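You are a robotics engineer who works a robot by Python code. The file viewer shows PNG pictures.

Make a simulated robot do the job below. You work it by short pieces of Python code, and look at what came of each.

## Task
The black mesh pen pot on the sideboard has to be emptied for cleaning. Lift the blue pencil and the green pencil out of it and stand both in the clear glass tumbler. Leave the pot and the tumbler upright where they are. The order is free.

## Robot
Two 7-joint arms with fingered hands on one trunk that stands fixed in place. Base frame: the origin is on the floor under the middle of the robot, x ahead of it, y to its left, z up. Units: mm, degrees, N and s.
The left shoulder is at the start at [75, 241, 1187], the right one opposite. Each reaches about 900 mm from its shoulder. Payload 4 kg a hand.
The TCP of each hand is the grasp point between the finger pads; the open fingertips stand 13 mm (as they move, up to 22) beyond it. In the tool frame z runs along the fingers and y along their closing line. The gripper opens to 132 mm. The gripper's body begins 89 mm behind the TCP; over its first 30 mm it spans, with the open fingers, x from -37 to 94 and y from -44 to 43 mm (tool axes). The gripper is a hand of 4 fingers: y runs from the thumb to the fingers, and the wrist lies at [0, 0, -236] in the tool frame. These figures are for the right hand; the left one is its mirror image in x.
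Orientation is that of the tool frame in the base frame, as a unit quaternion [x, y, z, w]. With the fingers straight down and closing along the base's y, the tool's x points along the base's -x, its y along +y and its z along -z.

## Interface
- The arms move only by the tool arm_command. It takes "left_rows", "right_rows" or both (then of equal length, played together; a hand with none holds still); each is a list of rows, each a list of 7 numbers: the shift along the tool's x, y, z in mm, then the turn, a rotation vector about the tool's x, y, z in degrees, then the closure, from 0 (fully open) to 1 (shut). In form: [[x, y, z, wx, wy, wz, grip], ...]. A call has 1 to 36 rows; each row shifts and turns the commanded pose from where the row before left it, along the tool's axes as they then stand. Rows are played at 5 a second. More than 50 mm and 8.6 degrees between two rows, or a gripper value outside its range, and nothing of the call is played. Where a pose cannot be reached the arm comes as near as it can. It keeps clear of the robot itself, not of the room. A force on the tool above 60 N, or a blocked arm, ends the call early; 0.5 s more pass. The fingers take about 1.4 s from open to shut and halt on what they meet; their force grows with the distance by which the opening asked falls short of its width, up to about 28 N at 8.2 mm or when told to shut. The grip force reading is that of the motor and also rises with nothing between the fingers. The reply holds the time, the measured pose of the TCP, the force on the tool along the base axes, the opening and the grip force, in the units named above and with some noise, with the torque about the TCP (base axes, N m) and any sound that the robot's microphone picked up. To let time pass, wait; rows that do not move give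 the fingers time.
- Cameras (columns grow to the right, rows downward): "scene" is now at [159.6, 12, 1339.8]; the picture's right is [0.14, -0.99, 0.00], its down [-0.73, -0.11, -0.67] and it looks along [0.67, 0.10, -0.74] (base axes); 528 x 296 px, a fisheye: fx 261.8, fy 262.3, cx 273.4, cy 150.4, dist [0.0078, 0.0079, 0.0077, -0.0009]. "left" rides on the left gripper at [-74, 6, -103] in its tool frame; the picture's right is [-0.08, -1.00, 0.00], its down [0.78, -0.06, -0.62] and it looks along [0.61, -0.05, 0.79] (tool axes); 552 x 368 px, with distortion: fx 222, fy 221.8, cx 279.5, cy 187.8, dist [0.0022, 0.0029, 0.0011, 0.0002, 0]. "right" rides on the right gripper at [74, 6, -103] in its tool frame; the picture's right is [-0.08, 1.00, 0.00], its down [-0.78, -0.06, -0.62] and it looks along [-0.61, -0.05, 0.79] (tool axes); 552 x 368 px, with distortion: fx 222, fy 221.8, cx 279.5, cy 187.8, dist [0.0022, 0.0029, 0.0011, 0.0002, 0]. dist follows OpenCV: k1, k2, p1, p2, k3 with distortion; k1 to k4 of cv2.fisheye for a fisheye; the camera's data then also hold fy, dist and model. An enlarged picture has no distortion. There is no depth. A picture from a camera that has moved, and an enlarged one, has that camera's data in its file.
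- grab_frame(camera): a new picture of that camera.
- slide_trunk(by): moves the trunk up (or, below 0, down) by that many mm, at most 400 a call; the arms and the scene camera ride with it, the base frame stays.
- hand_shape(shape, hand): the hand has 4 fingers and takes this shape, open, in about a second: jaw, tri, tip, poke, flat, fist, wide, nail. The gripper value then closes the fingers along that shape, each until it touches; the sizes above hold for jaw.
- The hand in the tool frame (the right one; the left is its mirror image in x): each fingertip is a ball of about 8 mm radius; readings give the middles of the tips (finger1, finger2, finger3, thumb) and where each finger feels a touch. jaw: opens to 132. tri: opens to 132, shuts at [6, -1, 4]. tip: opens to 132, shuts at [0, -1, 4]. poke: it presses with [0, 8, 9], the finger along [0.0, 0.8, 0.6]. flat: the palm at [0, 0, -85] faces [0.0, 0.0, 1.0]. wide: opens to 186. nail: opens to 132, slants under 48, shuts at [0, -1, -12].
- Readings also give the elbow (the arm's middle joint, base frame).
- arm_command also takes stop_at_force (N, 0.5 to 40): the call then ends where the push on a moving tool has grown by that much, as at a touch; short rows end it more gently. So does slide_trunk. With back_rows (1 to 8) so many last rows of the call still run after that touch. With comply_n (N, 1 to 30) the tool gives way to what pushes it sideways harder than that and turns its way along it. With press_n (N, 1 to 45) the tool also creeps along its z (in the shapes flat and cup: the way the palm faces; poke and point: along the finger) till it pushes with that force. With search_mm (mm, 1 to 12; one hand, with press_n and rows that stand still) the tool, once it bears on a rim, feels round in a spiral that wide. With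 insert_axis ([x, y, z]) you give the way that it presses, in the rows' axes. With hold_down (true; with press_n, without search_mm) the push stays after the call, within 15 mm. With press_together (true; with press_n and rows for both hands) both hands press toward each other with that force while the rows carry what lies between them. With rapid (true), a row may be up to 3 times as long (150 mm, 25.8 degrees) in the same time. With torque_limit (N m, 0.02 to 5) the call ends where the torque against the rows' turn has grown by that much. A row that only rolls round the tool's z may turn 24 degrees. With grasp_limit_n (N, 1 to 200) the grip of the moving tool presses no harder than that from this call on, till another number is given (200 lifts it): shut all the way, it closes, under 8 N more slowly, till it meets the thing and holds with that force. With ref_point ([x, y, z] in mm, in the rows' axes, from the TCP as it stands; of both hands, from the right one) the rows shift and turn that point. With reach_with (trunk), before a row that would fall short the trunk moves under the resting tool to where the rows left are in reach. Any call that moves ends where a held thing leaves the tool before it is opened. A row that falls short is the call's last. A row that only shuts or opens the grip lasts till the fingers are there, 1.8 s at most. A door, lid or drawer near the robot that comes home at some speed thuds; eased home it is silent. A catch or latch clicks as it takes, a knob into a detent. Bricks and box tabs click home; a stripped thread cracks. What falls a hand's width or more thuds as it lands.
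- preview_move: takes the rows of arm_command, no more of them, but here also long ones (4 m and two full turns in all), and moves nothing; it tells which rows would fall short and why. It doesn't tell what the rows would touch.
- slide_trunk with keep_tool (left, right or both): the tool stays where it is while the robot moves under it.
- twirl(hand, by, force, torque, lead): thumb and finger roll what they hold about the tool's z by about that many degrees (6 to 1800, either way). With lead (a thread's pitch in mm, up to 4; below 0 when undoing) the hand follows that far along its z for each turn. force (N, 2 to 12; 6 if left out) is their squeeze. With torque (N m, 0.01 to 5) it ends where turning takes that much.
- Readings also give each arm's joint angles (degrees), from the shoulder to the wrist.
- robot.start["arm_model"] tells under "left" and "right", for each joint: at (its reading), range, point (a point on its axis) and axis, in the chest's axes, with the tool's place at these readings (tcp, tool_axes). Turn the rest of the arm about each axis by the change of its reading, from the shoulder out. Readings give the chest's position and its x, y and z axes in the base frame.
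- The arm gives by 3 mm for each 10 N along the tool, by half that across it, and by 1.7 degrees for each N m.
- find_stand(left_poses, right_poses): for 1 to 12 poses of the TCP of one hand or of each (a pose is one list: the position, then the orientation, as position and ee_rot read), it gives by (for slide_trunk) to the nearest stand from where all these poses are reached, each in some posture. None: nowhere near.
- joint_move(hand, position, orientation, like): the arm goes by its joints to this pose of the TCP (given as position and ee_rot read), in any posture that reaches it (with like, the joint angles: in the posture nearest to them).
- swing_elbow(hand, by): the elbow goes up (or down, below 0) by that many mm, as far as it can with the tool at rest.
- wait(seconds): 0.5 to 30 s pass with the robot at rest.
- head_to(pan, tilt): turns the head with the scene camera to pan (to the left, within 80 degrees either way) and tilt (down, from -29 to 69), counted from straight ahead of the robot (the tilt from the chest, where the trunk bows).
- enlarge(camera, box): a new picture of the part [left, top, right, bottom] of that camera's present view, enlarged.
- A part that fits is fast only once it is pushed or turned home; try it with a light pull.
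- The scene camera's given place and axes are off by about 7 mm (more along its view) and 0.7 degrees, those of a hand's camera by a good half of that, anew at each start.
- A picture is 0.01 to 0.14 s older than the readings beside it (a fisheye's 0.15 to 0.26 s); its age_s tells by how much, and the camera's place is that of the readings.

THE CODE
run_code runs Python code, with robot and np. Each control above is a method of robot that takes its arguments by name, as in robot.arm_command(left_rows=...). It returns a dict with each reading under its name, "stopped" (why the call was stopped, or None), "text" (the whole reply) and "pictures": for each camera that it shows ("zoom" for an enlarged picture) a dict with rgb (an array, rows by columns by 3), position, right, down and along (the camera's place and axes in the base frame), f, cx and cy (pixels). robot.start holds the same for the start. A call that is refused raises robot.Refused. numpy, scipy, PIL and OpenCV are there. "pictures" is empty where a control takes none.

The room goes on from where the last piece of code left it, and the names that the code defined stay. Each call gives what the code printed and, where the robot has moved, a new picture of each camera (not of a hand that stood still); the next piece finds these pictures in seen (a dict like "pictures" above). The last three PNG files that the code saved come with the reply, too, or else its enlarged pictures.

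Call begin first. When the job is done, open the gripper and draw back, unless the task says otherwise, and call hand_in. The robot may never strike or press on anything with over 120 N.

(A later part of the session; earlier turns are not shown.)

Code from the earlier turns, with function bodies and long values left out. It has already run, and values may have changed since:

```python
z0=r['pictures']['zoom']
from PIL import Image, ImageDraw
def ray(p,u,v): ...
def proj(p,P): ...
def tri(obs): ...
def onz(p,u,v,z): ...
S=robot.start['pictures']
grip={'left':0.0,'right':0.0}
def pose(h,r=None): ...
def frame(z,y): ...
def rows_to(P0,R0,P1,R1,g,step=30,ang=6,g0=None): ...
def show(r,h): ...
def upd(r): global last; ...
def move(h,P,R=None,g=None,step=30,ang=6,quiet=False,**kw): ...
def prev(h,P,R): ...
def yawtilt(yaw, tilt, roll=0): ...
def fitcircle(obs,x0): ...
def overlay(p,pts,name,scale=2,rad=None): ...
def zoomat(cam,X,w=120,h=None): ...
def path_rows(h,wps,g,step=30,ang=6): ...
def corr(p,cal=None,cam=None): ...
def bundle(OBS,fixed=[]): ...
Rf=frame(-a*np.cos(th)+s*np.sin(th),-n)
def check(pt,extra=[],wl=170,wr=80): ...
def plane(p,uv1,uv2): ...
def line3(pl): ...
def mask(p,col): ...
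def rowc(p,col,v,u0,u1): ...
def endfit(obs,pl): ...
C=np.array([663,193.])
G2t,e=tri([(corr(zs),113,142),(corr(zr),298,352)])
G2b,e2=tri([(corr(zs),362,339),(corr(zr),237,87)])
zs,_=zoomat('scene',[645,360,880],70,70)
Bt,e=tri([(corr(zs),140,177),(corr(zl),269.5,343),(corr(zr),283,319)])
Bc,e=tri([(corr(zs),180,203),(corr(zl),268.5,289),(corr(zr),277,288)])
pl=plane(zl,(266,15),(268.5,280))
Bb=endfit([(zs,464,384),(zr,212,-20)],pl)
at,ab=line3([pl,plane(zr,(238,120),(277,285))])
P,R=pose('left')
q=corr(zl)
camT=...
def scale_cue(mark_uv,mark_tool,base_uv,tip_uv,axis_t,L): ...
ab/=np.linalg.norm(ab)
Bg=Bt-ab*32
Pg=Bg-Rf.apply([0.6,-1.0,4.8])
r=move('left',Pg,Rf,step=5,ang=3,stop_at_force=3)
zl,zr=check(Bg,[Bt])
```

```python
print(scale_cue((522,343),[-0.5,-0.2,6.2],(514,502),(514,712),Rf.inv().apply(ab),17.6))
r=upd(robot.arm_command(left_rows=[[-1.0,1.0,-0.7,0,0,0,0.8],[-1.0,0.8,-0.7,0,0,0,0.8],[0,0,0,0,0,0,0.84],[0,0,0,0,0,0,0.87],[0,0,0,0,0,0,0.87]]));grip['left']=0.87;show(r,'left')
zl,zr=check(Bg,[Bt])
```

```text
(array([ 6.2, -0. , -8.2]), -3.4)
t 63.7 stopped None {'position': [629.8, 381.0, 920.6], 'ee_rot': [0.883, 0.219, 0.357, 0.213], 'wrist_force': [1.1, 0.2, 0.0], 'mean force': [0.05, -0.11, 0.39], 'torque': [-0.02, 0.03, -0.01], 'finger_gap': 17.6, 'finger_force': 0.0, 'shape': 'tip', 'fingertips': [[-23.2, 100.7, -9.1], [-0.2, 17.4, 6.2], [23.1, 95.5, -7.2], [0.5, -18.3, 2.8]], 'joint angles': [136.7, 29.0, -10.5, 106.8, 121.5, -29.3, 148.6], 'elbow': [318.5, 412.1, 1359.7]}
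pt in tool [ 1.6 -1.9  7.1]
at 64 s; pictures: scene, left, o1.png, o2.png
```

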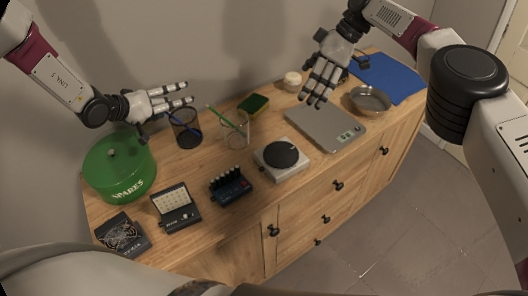

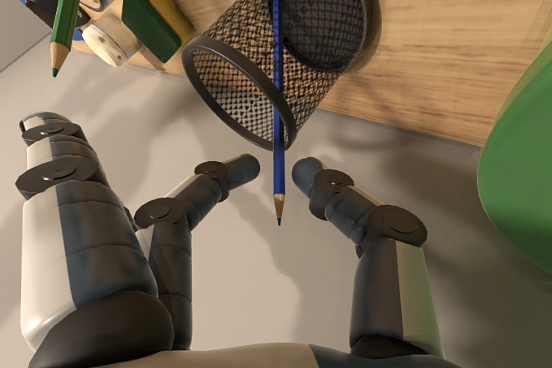

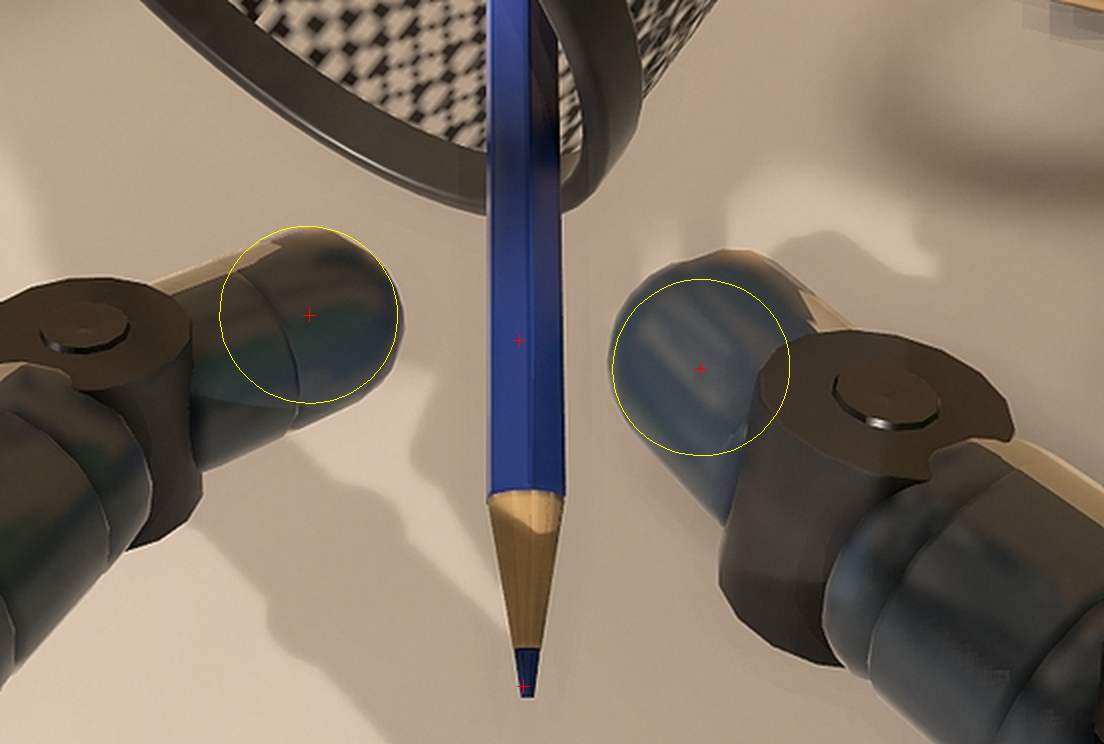

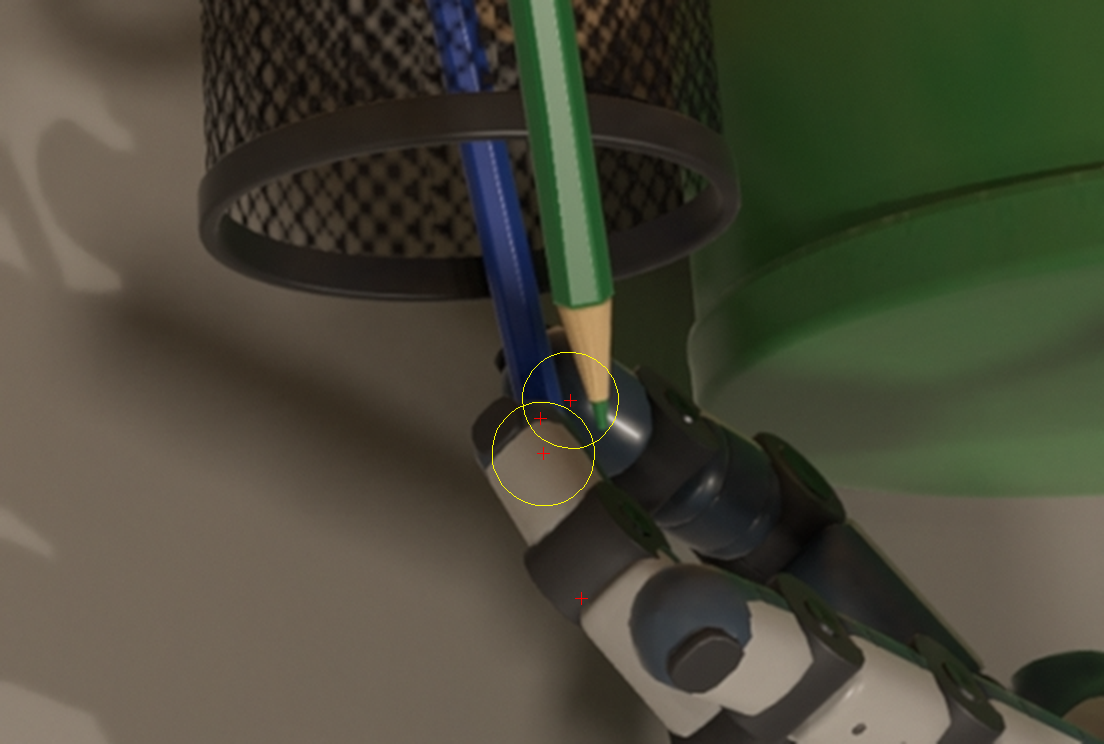

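```python
print(scale_cue((519,341),[1.6,-1.9,7.1],(526,492),(527,697),Rf.inv().apply(ab),17.6))
r=upd(robot.arm_command(left_rows=[[0,0,0,0,0,0,1.0]]*3,grasp_limit_n=6));grip['left']=1.0;show(r,'left')
zl,zr=check(Bg,[Bt])
```

```text
(array([ 8.4, -2.9, -6.2]), -0.5)
t 65.6 stopped None {'position': [629.8, 381.0, 920.6], 'ee_rot': [0.883, 0.219, 0.357, 0.213], 'wrist_force': [-0.3, 0.0, -0.1], 'mean force': [-0.02, -0.13, 0.22], 'torque': [0.0, 0.0, -0.01], 'finger_gap': 3.9, 'finger_force': 6.2, 'shape': 'tip', 'fingertips': [[-23.7, 87.0, -0.2], [0.7, 7.4, 5.2], [22.9, 88.0, -0.6], [-0.2, -12.4, 3.9]], 'touch': [None, [0.3, 2.9, 4.4], None, [0.9, -5.2, 2.0]], 'joint angles': [136.7, 29.0, -10.5, 106.8, 121.5, -29.4, 148.6], 'elbow': [318.5, 412.1, 1359.7]}
pt in tool [ 1.6 -1.9  7.1]
at 66 s; pictures: scene, left, o1.png, o2.png
```

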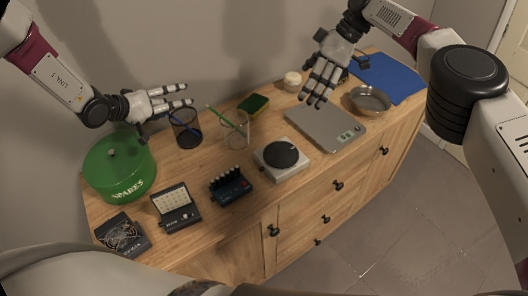

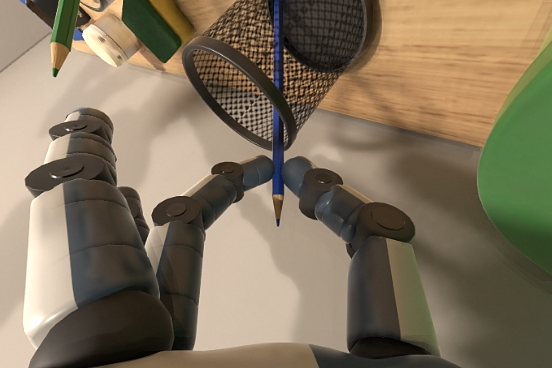

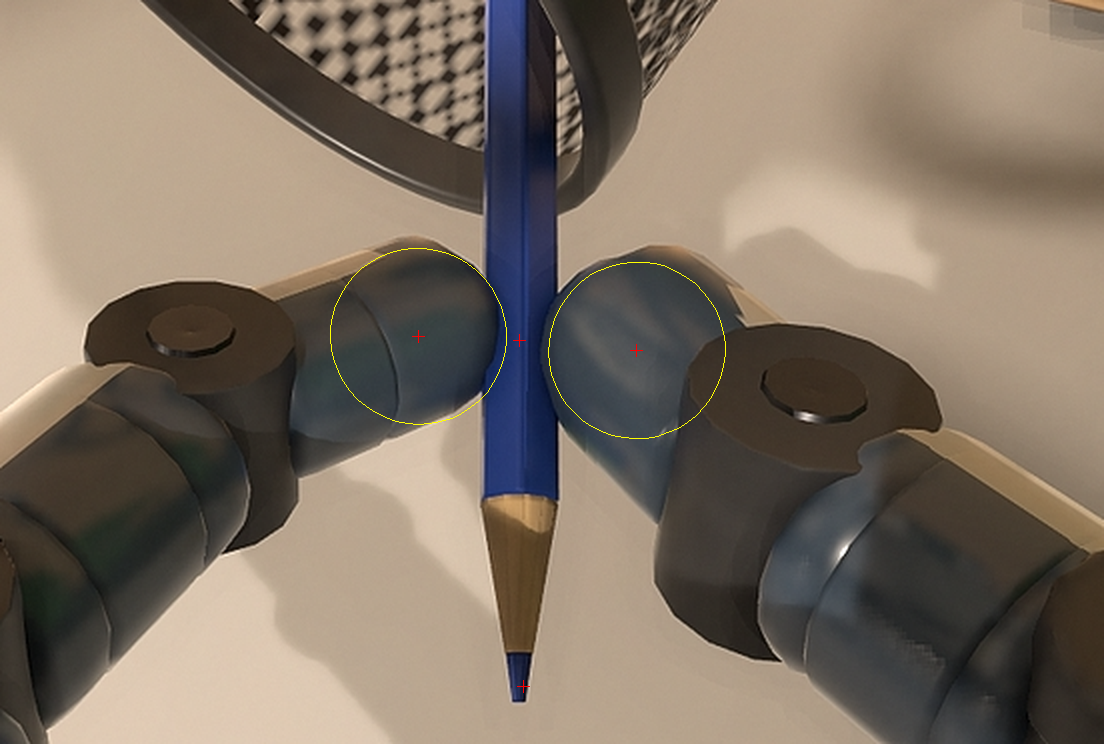

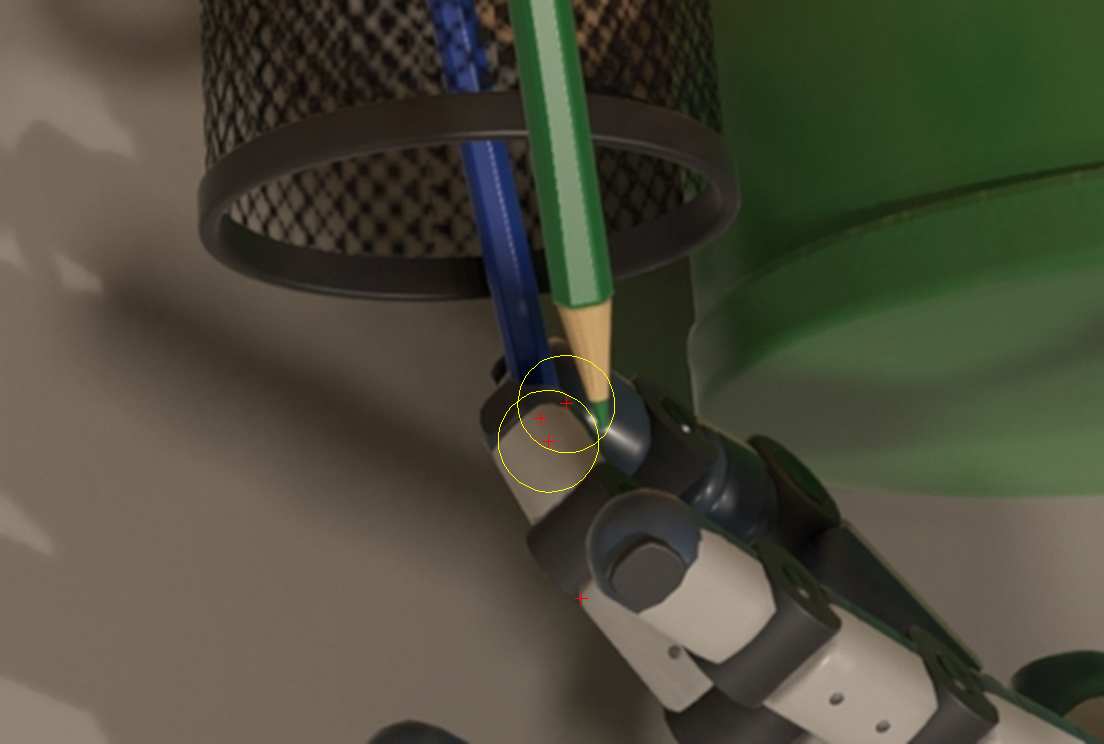

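```python
P,R=pose('left')
rows=path_rows('left',[(P+[-10,17,110],R),(P+[-10,5,165],R)],1.0,10)
t=robot.preview_move(left_rows=rows)['text'];print(t)
if 'every row is in reach' in t:
    r=upd(robot.arm_command(left_rows=rows));show(r,'left')
    zs,_=zoomat('scene',[640,320,990],120,120)
    zl,Lf=zoomat('left',[645,350,1020],330)
    zr,_=zoomat('right',[645,330,990],220)
```

```text
every row is in reach
left fingertips at the last pose, as now bent (base frame): [[624.0, 303.0, 1119.0], [624.0, 378.0, 1086.0], [653.0, 327.0, 1145.0], [617.0, 395.0, 1077.0]]
t 69.6 stopped None {'position': [619.1, 384.9, 1084.0], 'ee_rot': [0.882, 0.221, 0.356, 0.215], 'wrist_force': [-0.5, 0.0, -0.1], 'torque': [0.01, -0.03, 0.0], 'finger_gap': 3.8, 'finger_force': 6.2, 'shape': 'tip', 'fingertips': [[-23.7, 76.3, 4.0], [0.7, 7.4, 5.2], [23.3, 84.4, 1.9], [-0.2, -12.4, 3.9]], 'touch': [None, [0.2, 3.0, 4.7], None, [-0.3, -4.3, 3.8]], 'joint angles': [166.8, 51.2, 1.2, 111.0, 110.6, 11.1, 147.0], 'elbow': [169.6, 509.0, 1383.4]}
at 70 s; pictures: scene, left, 194_zoom.png, 196_zoom.png, 198_zoom.png
```

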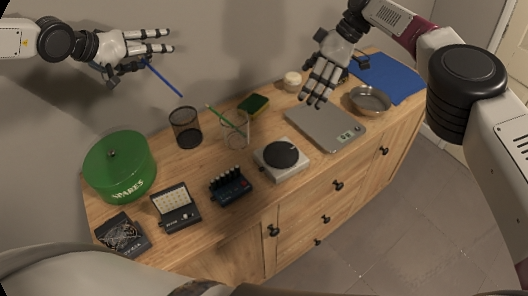

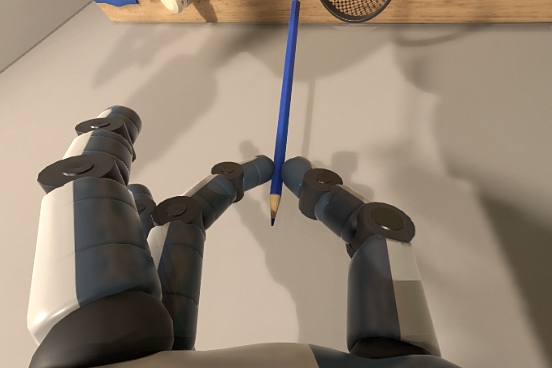

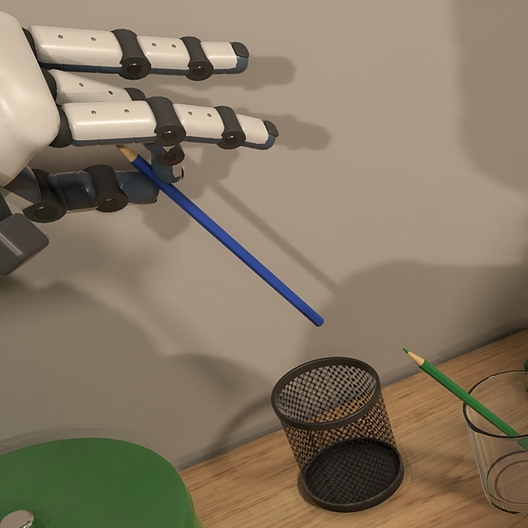

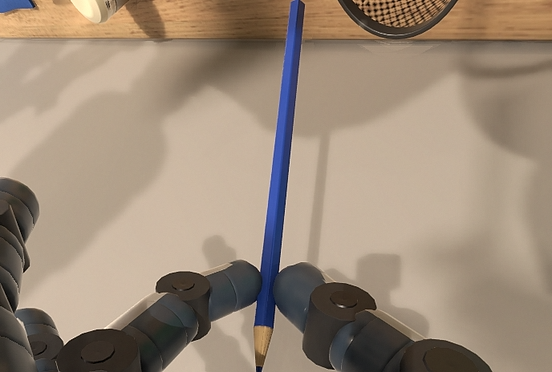

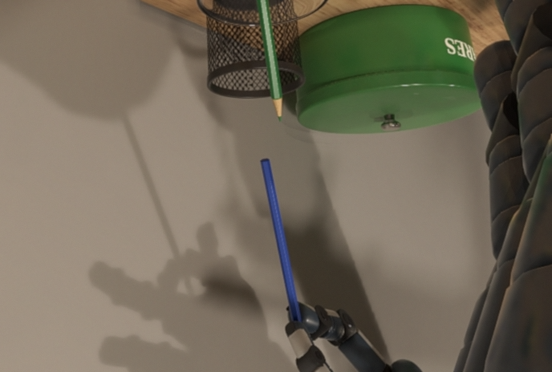

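```python
P,R=pose('left')
pl=plane(zl,(297,8),(264,320))
print(tri([(corr(zs),320,322),(corr(zr),265,160)]))
E=endfit([(zs,320,322),(zr,265,160),(zl,298,0)],pl);Et=R.inv().apply(E-P);print(E,Et)
pin=P+R.apply([0,-0.7,4.3]);ax=(pin-E)/np.linalg.norm(pin-E);print(ax,np.linalg.norm(pin-E))
ag=(G2t-G2b)/np.linalg.norm(G2t-G2b);hg=ag[:2]/np.linalg.norm(ag[:2]);sg=np.array([hg[1],-hg[0]])
E2=np.array([*(C-hg*19-sg*7),811]);E1=np.array([*(C-hg*10-sg*10),915])
def d2green(X): return np.linalg.norm(np.cross(X-G2b,ag))
Xr=E2+ax*(891-811)/ax[2]
print('foot r',np.linalg.norm(E2[:2]-C),'rim r',np.linalg.norm(Xr[:2]-C),'to green',d2green(E2),d2green(Xr),d2green(E2+ax*136))
P0=np.array([*(E1[:2]),968])-R.apply(Et);P1=E1-R.apply(Et);P2=E2-R.apply(Et);print(P0,P1,P2)
rows=path_rows('left',[(P0,R),(P1,R),(P2,R)],1.0,14)
print(robot.preview_move(left_rows=rows)['text'])
```

```text
(array([650.4, 325.5, 961.7]), [0.3, 0.3])
[649.50510068 324.14452665 961.787562  ] [-78.42080264  -9.19708084 115.40003947]
[-0.20154273  0.44305293  0.87354715] 136.25432631345143
foot r 20.248456731316583 rim r 28.747448440081318 to green 13.548965301618288 21.311608018114118 27.067419136306484
[ 625.55580245  241.48962176 1090.212438  ] [ 625.55580245  241.48962176 1037.212438  ] [630.80358434 233.58640816 933.212438  ]
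every row is in reach
left fingertips at the last pose, as now bent (base frame): [[637.0, 159.0, 961.0], [636.0, 227.0, 936.0], [667.0, 179.0, 991.0], [630.0, 244.0, 926.0]]
at 70 s; pictures: scene
```

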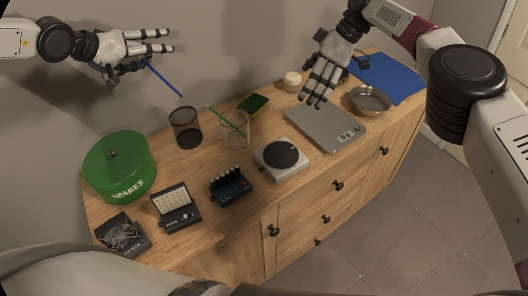

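```python
rows=path_rows('left',[(P0,R),(P1,R)],1.0,12)
r=upd(robot.arm_command(left_rows=rows));show(r,'left')
zs,_=zoomat('scene',[655,205,900],100,100)
zl,Lf=zoomat('left',E1,330)
zr,_=zoomat('right',[655,205,900],220)
```

```text
t 73.4 stopped None {'position': [623.9, 241.2, 1037.9], 'ee_rot': [0.881, 0.222, 0.357, 0.216], 'wrist_force': [0.7, 0.0, -0.7], 'torque': [-0.03, -0.02, 0.03], 'finger_gap': 3.8, 'finger_force': 6.4, 'shape': 'tip', 'fingertips': [[-23.7, 76.3, 4.0], [0.7, 7.4, 5.2], [23.3, 84.4, 1.9], [-0.2, -12.4, 3.9]], 'touch': [None, [0.1, 3.8, 5.0], None, [-0.1, -4.8, 3.8]], 'joint angles': [153.6, 8.9, -3.8, 120.4, 139.7, -23.4, 152.1], 'elbow': [279.8, 297.6, 1459.4]}
at 73 s; pictures: scene, left, 204_zoom.png, 206_zoom.png, 208_zoom.png
```

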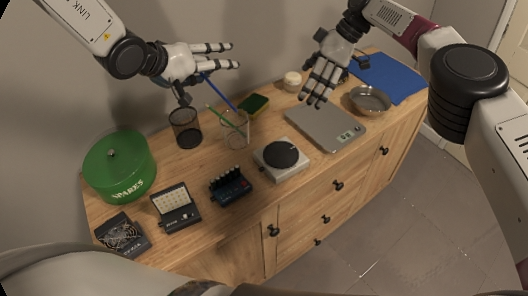

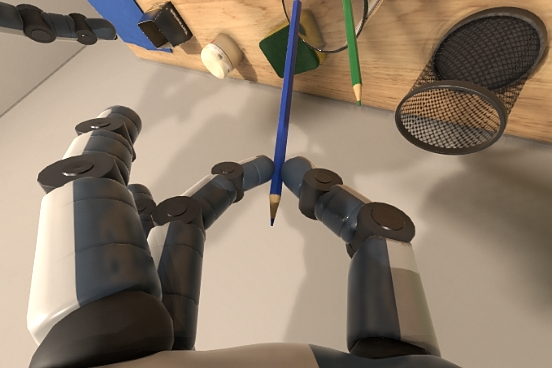

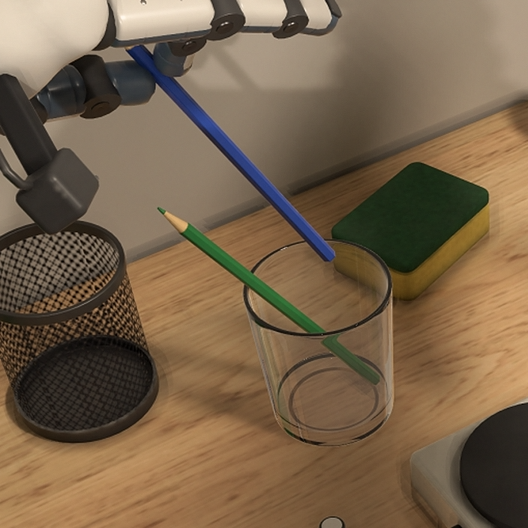

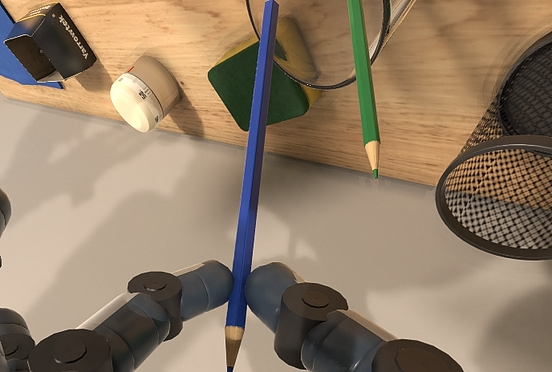

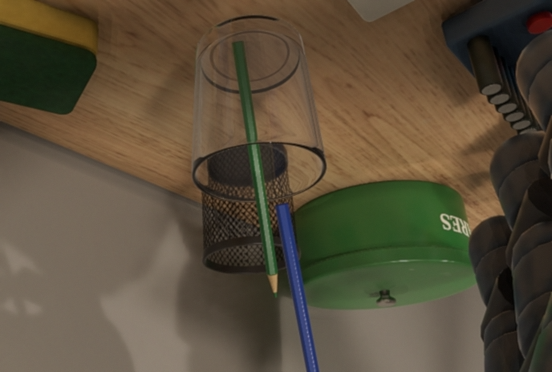

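```python
P,R=pose('left')
pl=plane(zl,(271,8),(237,320))
E=endfit([(zs,331,257),(zr,283,207),(zl,272,0)],pl);print(E,E1,R.inv().apply(E-P))
print('green tip',tri([(corr(zs),158,208),(corr(zr),276,300),(corr(zl),376,179)]))
if np.linalg.norm(E[:2]-E1[:2])<7:
    r=move('left',P+(E2+[0,0,12]-E),R,step=8,stop_at_force=2)
    zs,_=zoomat('scene',[660,200,865],80,80)
    zr,_=zoomat('right',[655,205,870],200)
```

```text
[653.6451813  181.50026164 916.89572201] [655.96090313 180.73414841 915.        ] [-77.88769538  -9.9723829  113.68785489]
green tip (array([646.6, 265.7, 948.2]), [1.5, 1.1, 0.7])
t 77.6 stopped None {'position': [631.3, 231.9, 943.8], 'ee_rot': [0.881, 0.222, 0.357, 0.216], 'wrist_force': [0.1, 1.0, -0.3], 'torque': [0.0, -0.03, 0.02], 'finger_gap': 3.6, 'finger_force': 5.5, 'shape': 'tip', 'fingertips': [[-23.7, 76.3, 4.0], [0.7, 7.4, 5.2], [23.3, 84.4, 1.9], [-0.2, -12.4, 3.9]], 'touch': [None, [0.0, 3.0, 4.8], None, [-0.3, -5.0, 3.7]], 'joint angles': [137.9, 4.4, -4.6, 116.9, 148.4, -35.8, 146.4], 'elbow': [348.0, 270.5, 1398.6]}
at 78 s; pictures: scene, left, 212_zoom.png, 214_zoom.png
```

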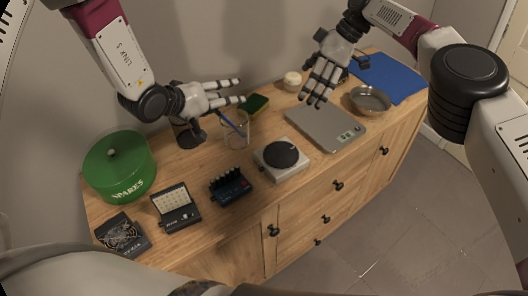

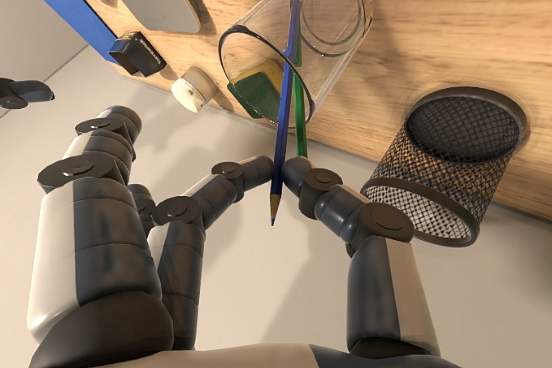

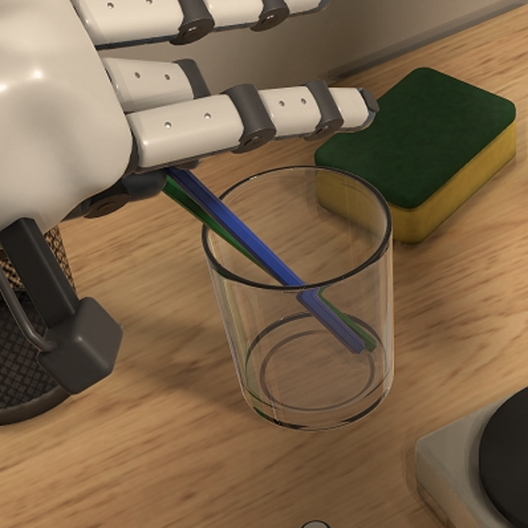

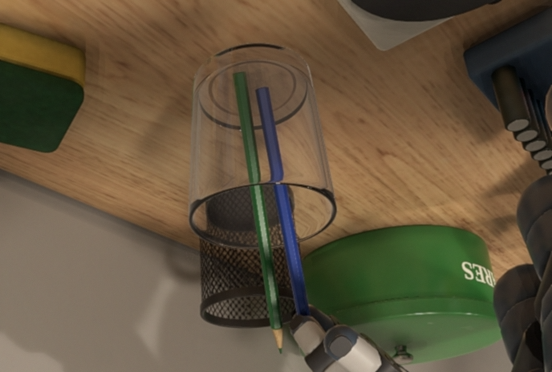

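```python
P,R=pose('left')
Eb,e=tri([(corr(zs),361,350),(corr(zr),262,88)]);Eg,e2=tri([(corr(zs),372,348),(corr(zr),239,73)]);print(Eb,e,Eg,e2)
dz=float(np.clip(Eb[2]-Eg[2],6,12));print(dz)
r=move('left',P+[0,0,-dz],R,step=3,stop_at_force=2)
zr,_=zoomat('right',[655,205,870],200)
r=upd(robot.arm_command(left_rows=[[0,0,0,0,0,0,0.9],[0,0,0,0,0,0,0.8],[0,0,0,0,0,0,0.7],[0,0,0,0,0,0,0.7]]));grip['left']=0.7;show(r,'left')
zl,Lf=zoomat('left',P+[0,-20,-40],330)
r=upd(robot.arm_command(left_rows=[[0,0,-8,0,0,0,0.7]]*10));show(r,'left')
zr,_=zoomat('right',[655,205,870],200)
```

```text
[661.9 171.3 820.9] [0.9, 0.9] [674. 170. 811.] [0.4, 0.4]
9.899999999999977
t 78.9 stopped None {'position': [632.2, 233.3, 935.2], 'ee_rot': [0.882, 0.221, 0.357, 0.215], 'wrist_force': [-0.4, -0.6, -0.1], 'torque': [0.02, -0.02, -0.02], 'finger_gap': 3.6, 'finger_force': 5.2, 'shape': 'tip', 'fingertips': [[-23.7, 76.3, 4.0], [0.7, 7.4, 5.2], [23.3, 84.4, 1.9], [-0.2, -12.4, 3.9]], 'touch': [None, [0.8, 1.8, 5.2], None, [1.0, -5.4, 3.3]], 'joint angles': [136.3, 4.4, -4.7, 116.2, 148.9, -36.8, 145.8], 'elbow': [354.1, 269.5, 1389.1]}
t 81.2 stopped None {'position': [631.7, 233.2, 935.6], 'ee_rot': [0.882, 0.221, 0.356, 0.215], 'wrist_force': [0.1, 0.3, 0.2], 'mean force': [0.1, -0.05, 0.04], 'torque': [0.0, 0.01, 0.01], 'finger_gap': 38.6, 'finger_force': 0.1, 'shape': 'tip', 'fingertips': [[-23.4, 102.0, -12.5], [0.0, 27.9, 6.3], [23.1, 103.5, -12.1], [0.5, -28.5, 4.1]], 'joint angles': [136.3, 4.4, -4.7, 116.3, 148.9, -36.8, 145.8], 'elbow': [354.1, 269.5, 1389.1]}
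t 83.7 stopped None {'position': [574.9, 253.0, 986.3], 'ee_rot': [0.882, 0.222, 0.357, 0.215], 'wrist_force': [0.4, 1.2, -0.9], 'torque': [0.01, 0.06, 0.0], 'finger_gap': 38.9, 'finger_force': 0.2, 'shape': 'tip', 'fingertips': [[-23.4, 102.0, -12.5], [0.0, 27.9, 6.3], [23.4, 102.9, -12.7], [0.5, -28.5, 4.1]], 'joint angles': [148.8, 6.7, -8.6, 129.6, 145.0, -38.0, 145.0], 'elbow': [304.6, 287.9, 1443.2]}
at 84 s; pictures: scene, left, 218_zoom.png, 221_zoom.png, 224_zoom.png
```

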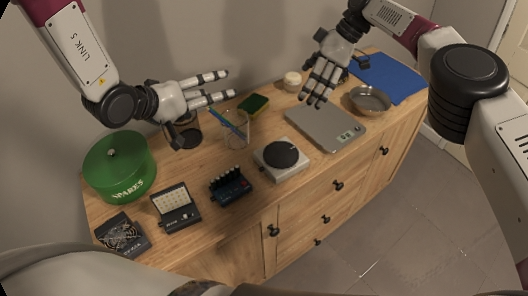

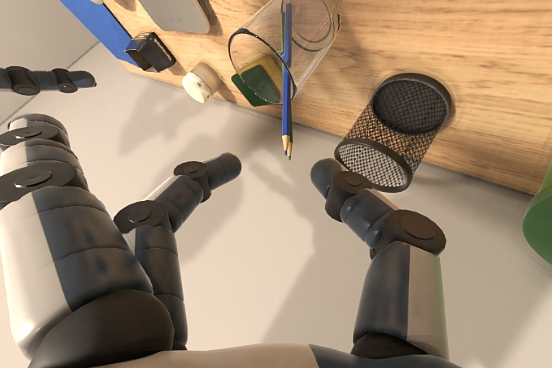

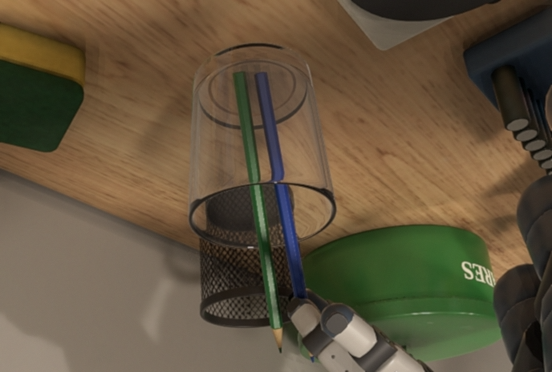

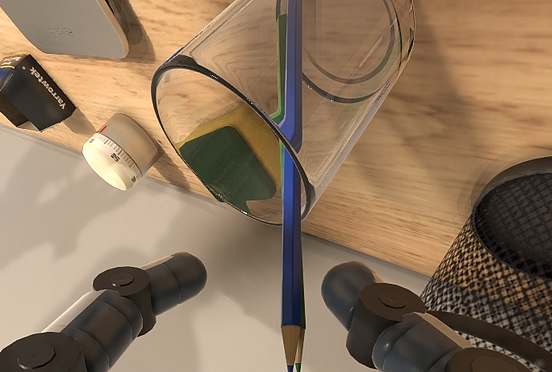

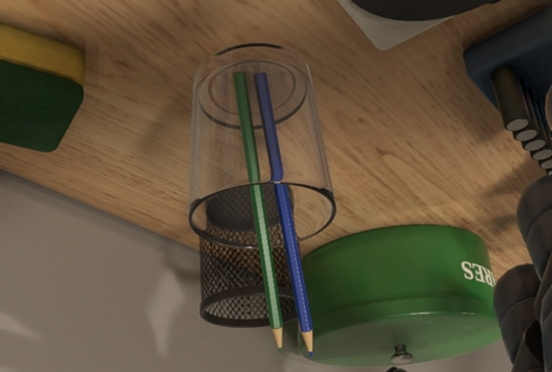

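```python
P,R=pose('left')
tgt=[520,330,1110]
t=robot.preview_move(left_rows=rows_to(P,R,tgt,R,0.7,20,6))['text'];print(t)
if 'every row is in reach' in t: r=move('left',tgt,R,step=18)
r=upd(robot.arm_command(left_rows=[[0,0,0,0,0,0,0.0]]));grip['left']=0
Pr,Rr=pose('right')
t=robot.preview_move(right_rows=rows_to(Pr,Rr,[560,-120,1120],yawtilt(50,15),0,25,5))['text'];print(t)
if 'every row is in reach' in t: r=move('right',[560,-120,1120],yawtilt(50,15),step=25,ang=5)
r=upd(robot.wait(seconds=4));print(r['stopped'],[k for k in r if 'sound' in k])
f=robot.grab_frame(camera='scene')['pictures']['scene']
zf=robot.enlarge(camera='scene',box=[140,80,280,170])['pictures']['zoom']
Image.fromarray(np.hstack([z0['rgb'],zf['rgb']])).save('cmp_zoom.png')
Image.fromarray(np.vstack([S['scene']['rgb'],f['rgb']])).resize((1056,1184),Image.LANCZOS).save('cmp_full.png')
```

```text
left hand would fall short: row 7, 8 (row 7: joint 1, 7 at its end (1 is at the shoulder); short by 5.0 mm and 0.0 degrees; another posture of the arm reaches the last pose; with reach_with the robot looks for a place from which the rows are in reach)
left fingertips at the last pose, as now bent (base frame): [[519.0, 236.0, 1160.0], [530.0, 304.0, 1121.0], [548.0, 260.0, 1186.0], [515.0, 351.0, 1092.0]]
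every row is in reach
right fingertips at the last pose, as now bent (base frame): [[492.0, -88.0, 1108.0], [506.0, -71.0, 1114.0], [520.0, -54.0, 1120.0], [620.0, -167.0, 1114.0]]
t 87.4 stopped None {'position': [561.1, -120.5, 1118.1], 'ee_rot': [-0.416, 0.9, 0.056, 0.118], 'wrist_force': [-0.5, -0.7, -0.3], 'torque': [0.05, -0.04, -0.01], 'finger_gap': 131.7, 'finger_force': 0.1, 'shape': 'jaw', 'fingertips': [[22.5, 73.7, 5.1], [0.7, 74.1, 4.9], [-23.1, 73.5, 4.8], [-0.3, -75.4, 3.6]], 'joint angles': [145.9, 26.7, 45.8, 97.4, -45.5, -58.5, -93.9], 'elbow': [295.5, -374.7, 1419.9]}
None []
at 91 s; pictures: scene, right, left, cmp_zoom.png, cmp_full.png
```

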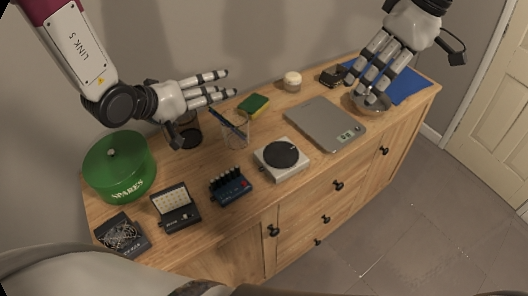

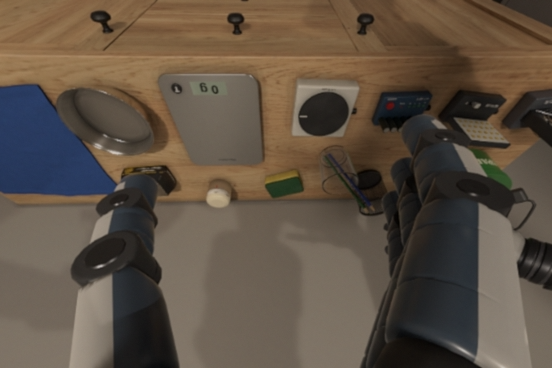

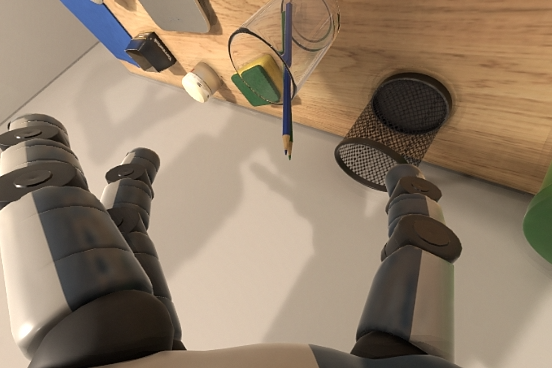

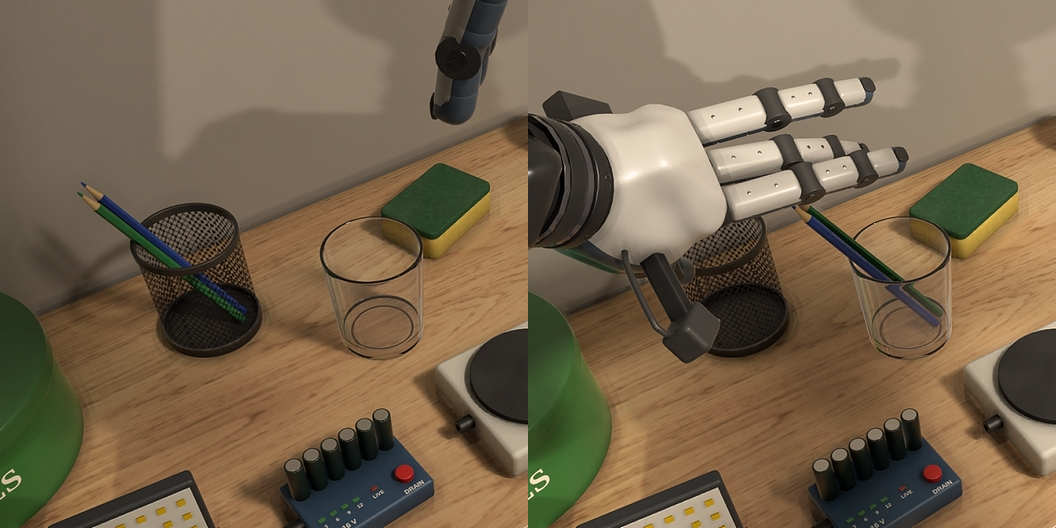

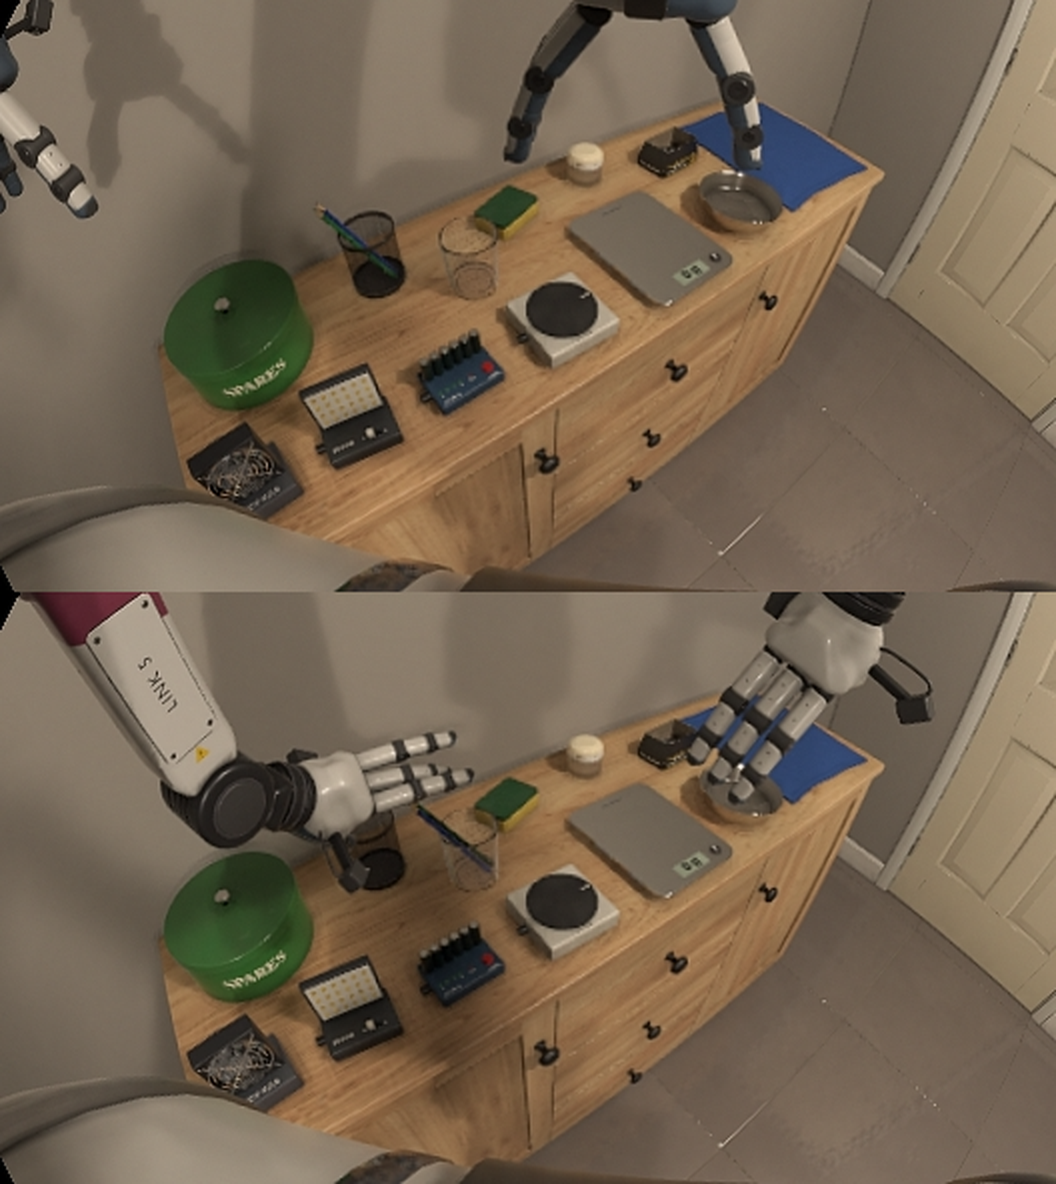

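```python
P,R=pose('left')
for tgt in ([555,340,1080],[565,320,1060],[570,290,1050]):
    t=robot.preview_move(left_rows=rows_to(P,R,tgt,R,0.0,15,6))['text'];print(t)
    if 'every row is in reach' in t:
        r=move('left',tgt,R,step=15);break
r=upd(robot.slide_trunk(by=90));show(r,'left');show(r,'right')
r=upd(robot.wait(seconds=2))
zf,_=zoomat('scene',[655,275,860],110,110)
```

```text
every row is in reach
left fingertips at the last pose, as now bent (base frame): [[554.0, 246.0, 1130.0], [575.0, 277.0, 1116.0], [583.0, 270.0, 1156.0], [539.0, 398.0, 1037.0]]
t 93.7 stopped None {'position': [553.1, 340.0, 1081.0], 'ee_rot': [0.881, 0.221, 0.357, 0.217], 'wrist_force': [0.1, 0.3, 1.1], 'torque': [-0.01, 0.01, 0.0], 'finger_gap': 131.6, 'finger_force': 0.0, 'shape': 'tip', 'fingertips': [[-23.4, 102.0, -12.5], [0.1, 74.6, 4.3], [23.4, 102.9, -12.7], [-0.2, -74.9, 4.6]], 'joint angles': [169.6, 19.3, -19.2, 127.8, 108.4, -21.9, 167.2], 'elbow': [191.1, 363.1, 1486.7]}
t 95.3 stopped None {'position': [553.6, 338.8, 1168.1], 'ee_rot': [0.882, 0.221, 0.356, 0.215], 'wrist_force': [0.5, 0.4, -0.2], 'torque': [-0.02, 0.0, 0.01], 'finger_gap': 131.6, 'finger_force': 0.0, 'shape': 'tip', 'fingertips': [[-23.4, 102.0, -12.5], [0.1, 74.6, 4.3], [23.4, 102.9, -12.7], [-0.2, -74.9, 4.6]], 'joint angles': [164.4, 31.8, -10.5, 123.7, 123.3, -8.4, 146.9], 'elbow': [163.2, 427.4, 1545.9]}
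t 95.3 stopped None {'position': [561.2, -118.2, 1207.3], 'ee_rot': [-0.417, 0.9, 0.057, 0.115], 'wrist_force': [-0.3, 0.7, 0.7], 'torque': [0.03, 0.0, 0.01], 'finger_gap': 131.7, 'finger_force': 0.1, 'shape': 'jaw', 'fingertips': [[22.5, 73.7, 5.1], [0.7, 74.1, 4.9], [-23.1, 73.5, 4.8], [-0.3, -75.4, 3.6]], 'joint angles': [142.6, 19.9, 37.4, 92.0, -34.7, -55.2, -103.2], 'elbow': [271.9, -340.5, 1524.5]}
at 97 s; pictures: scene, right, left, 239_zoom.png
```

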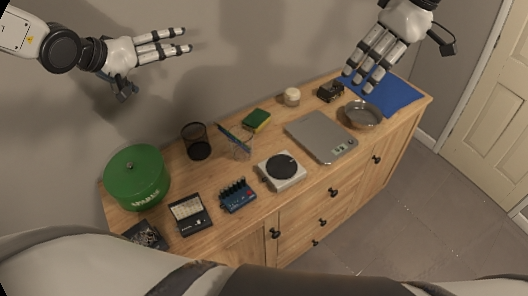

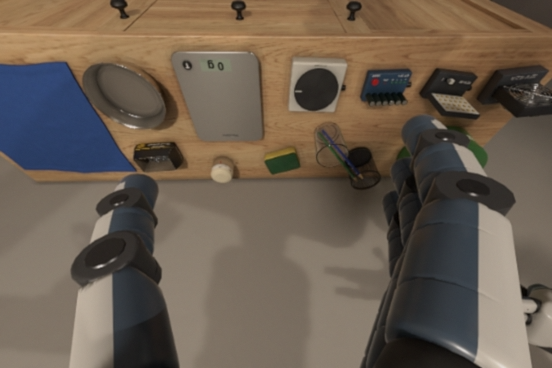

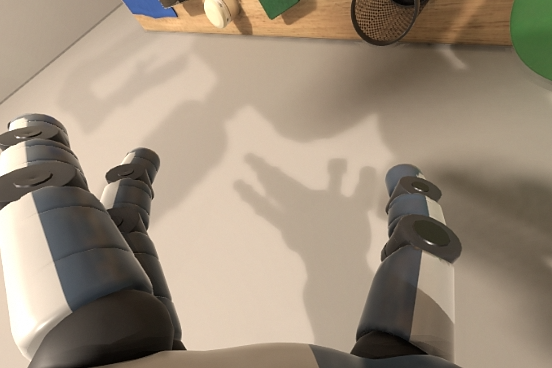

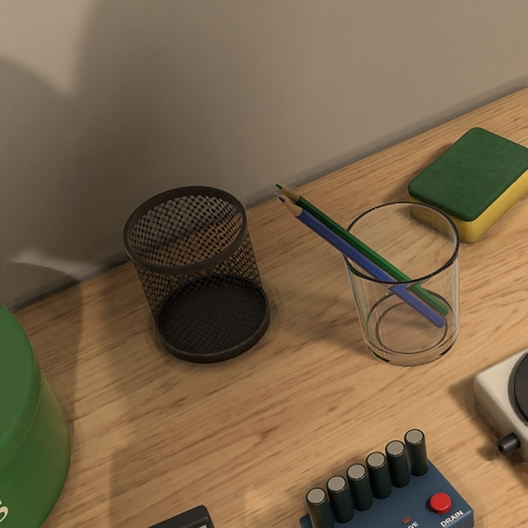

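Request:
hand_in()

```text
Handed in.
```

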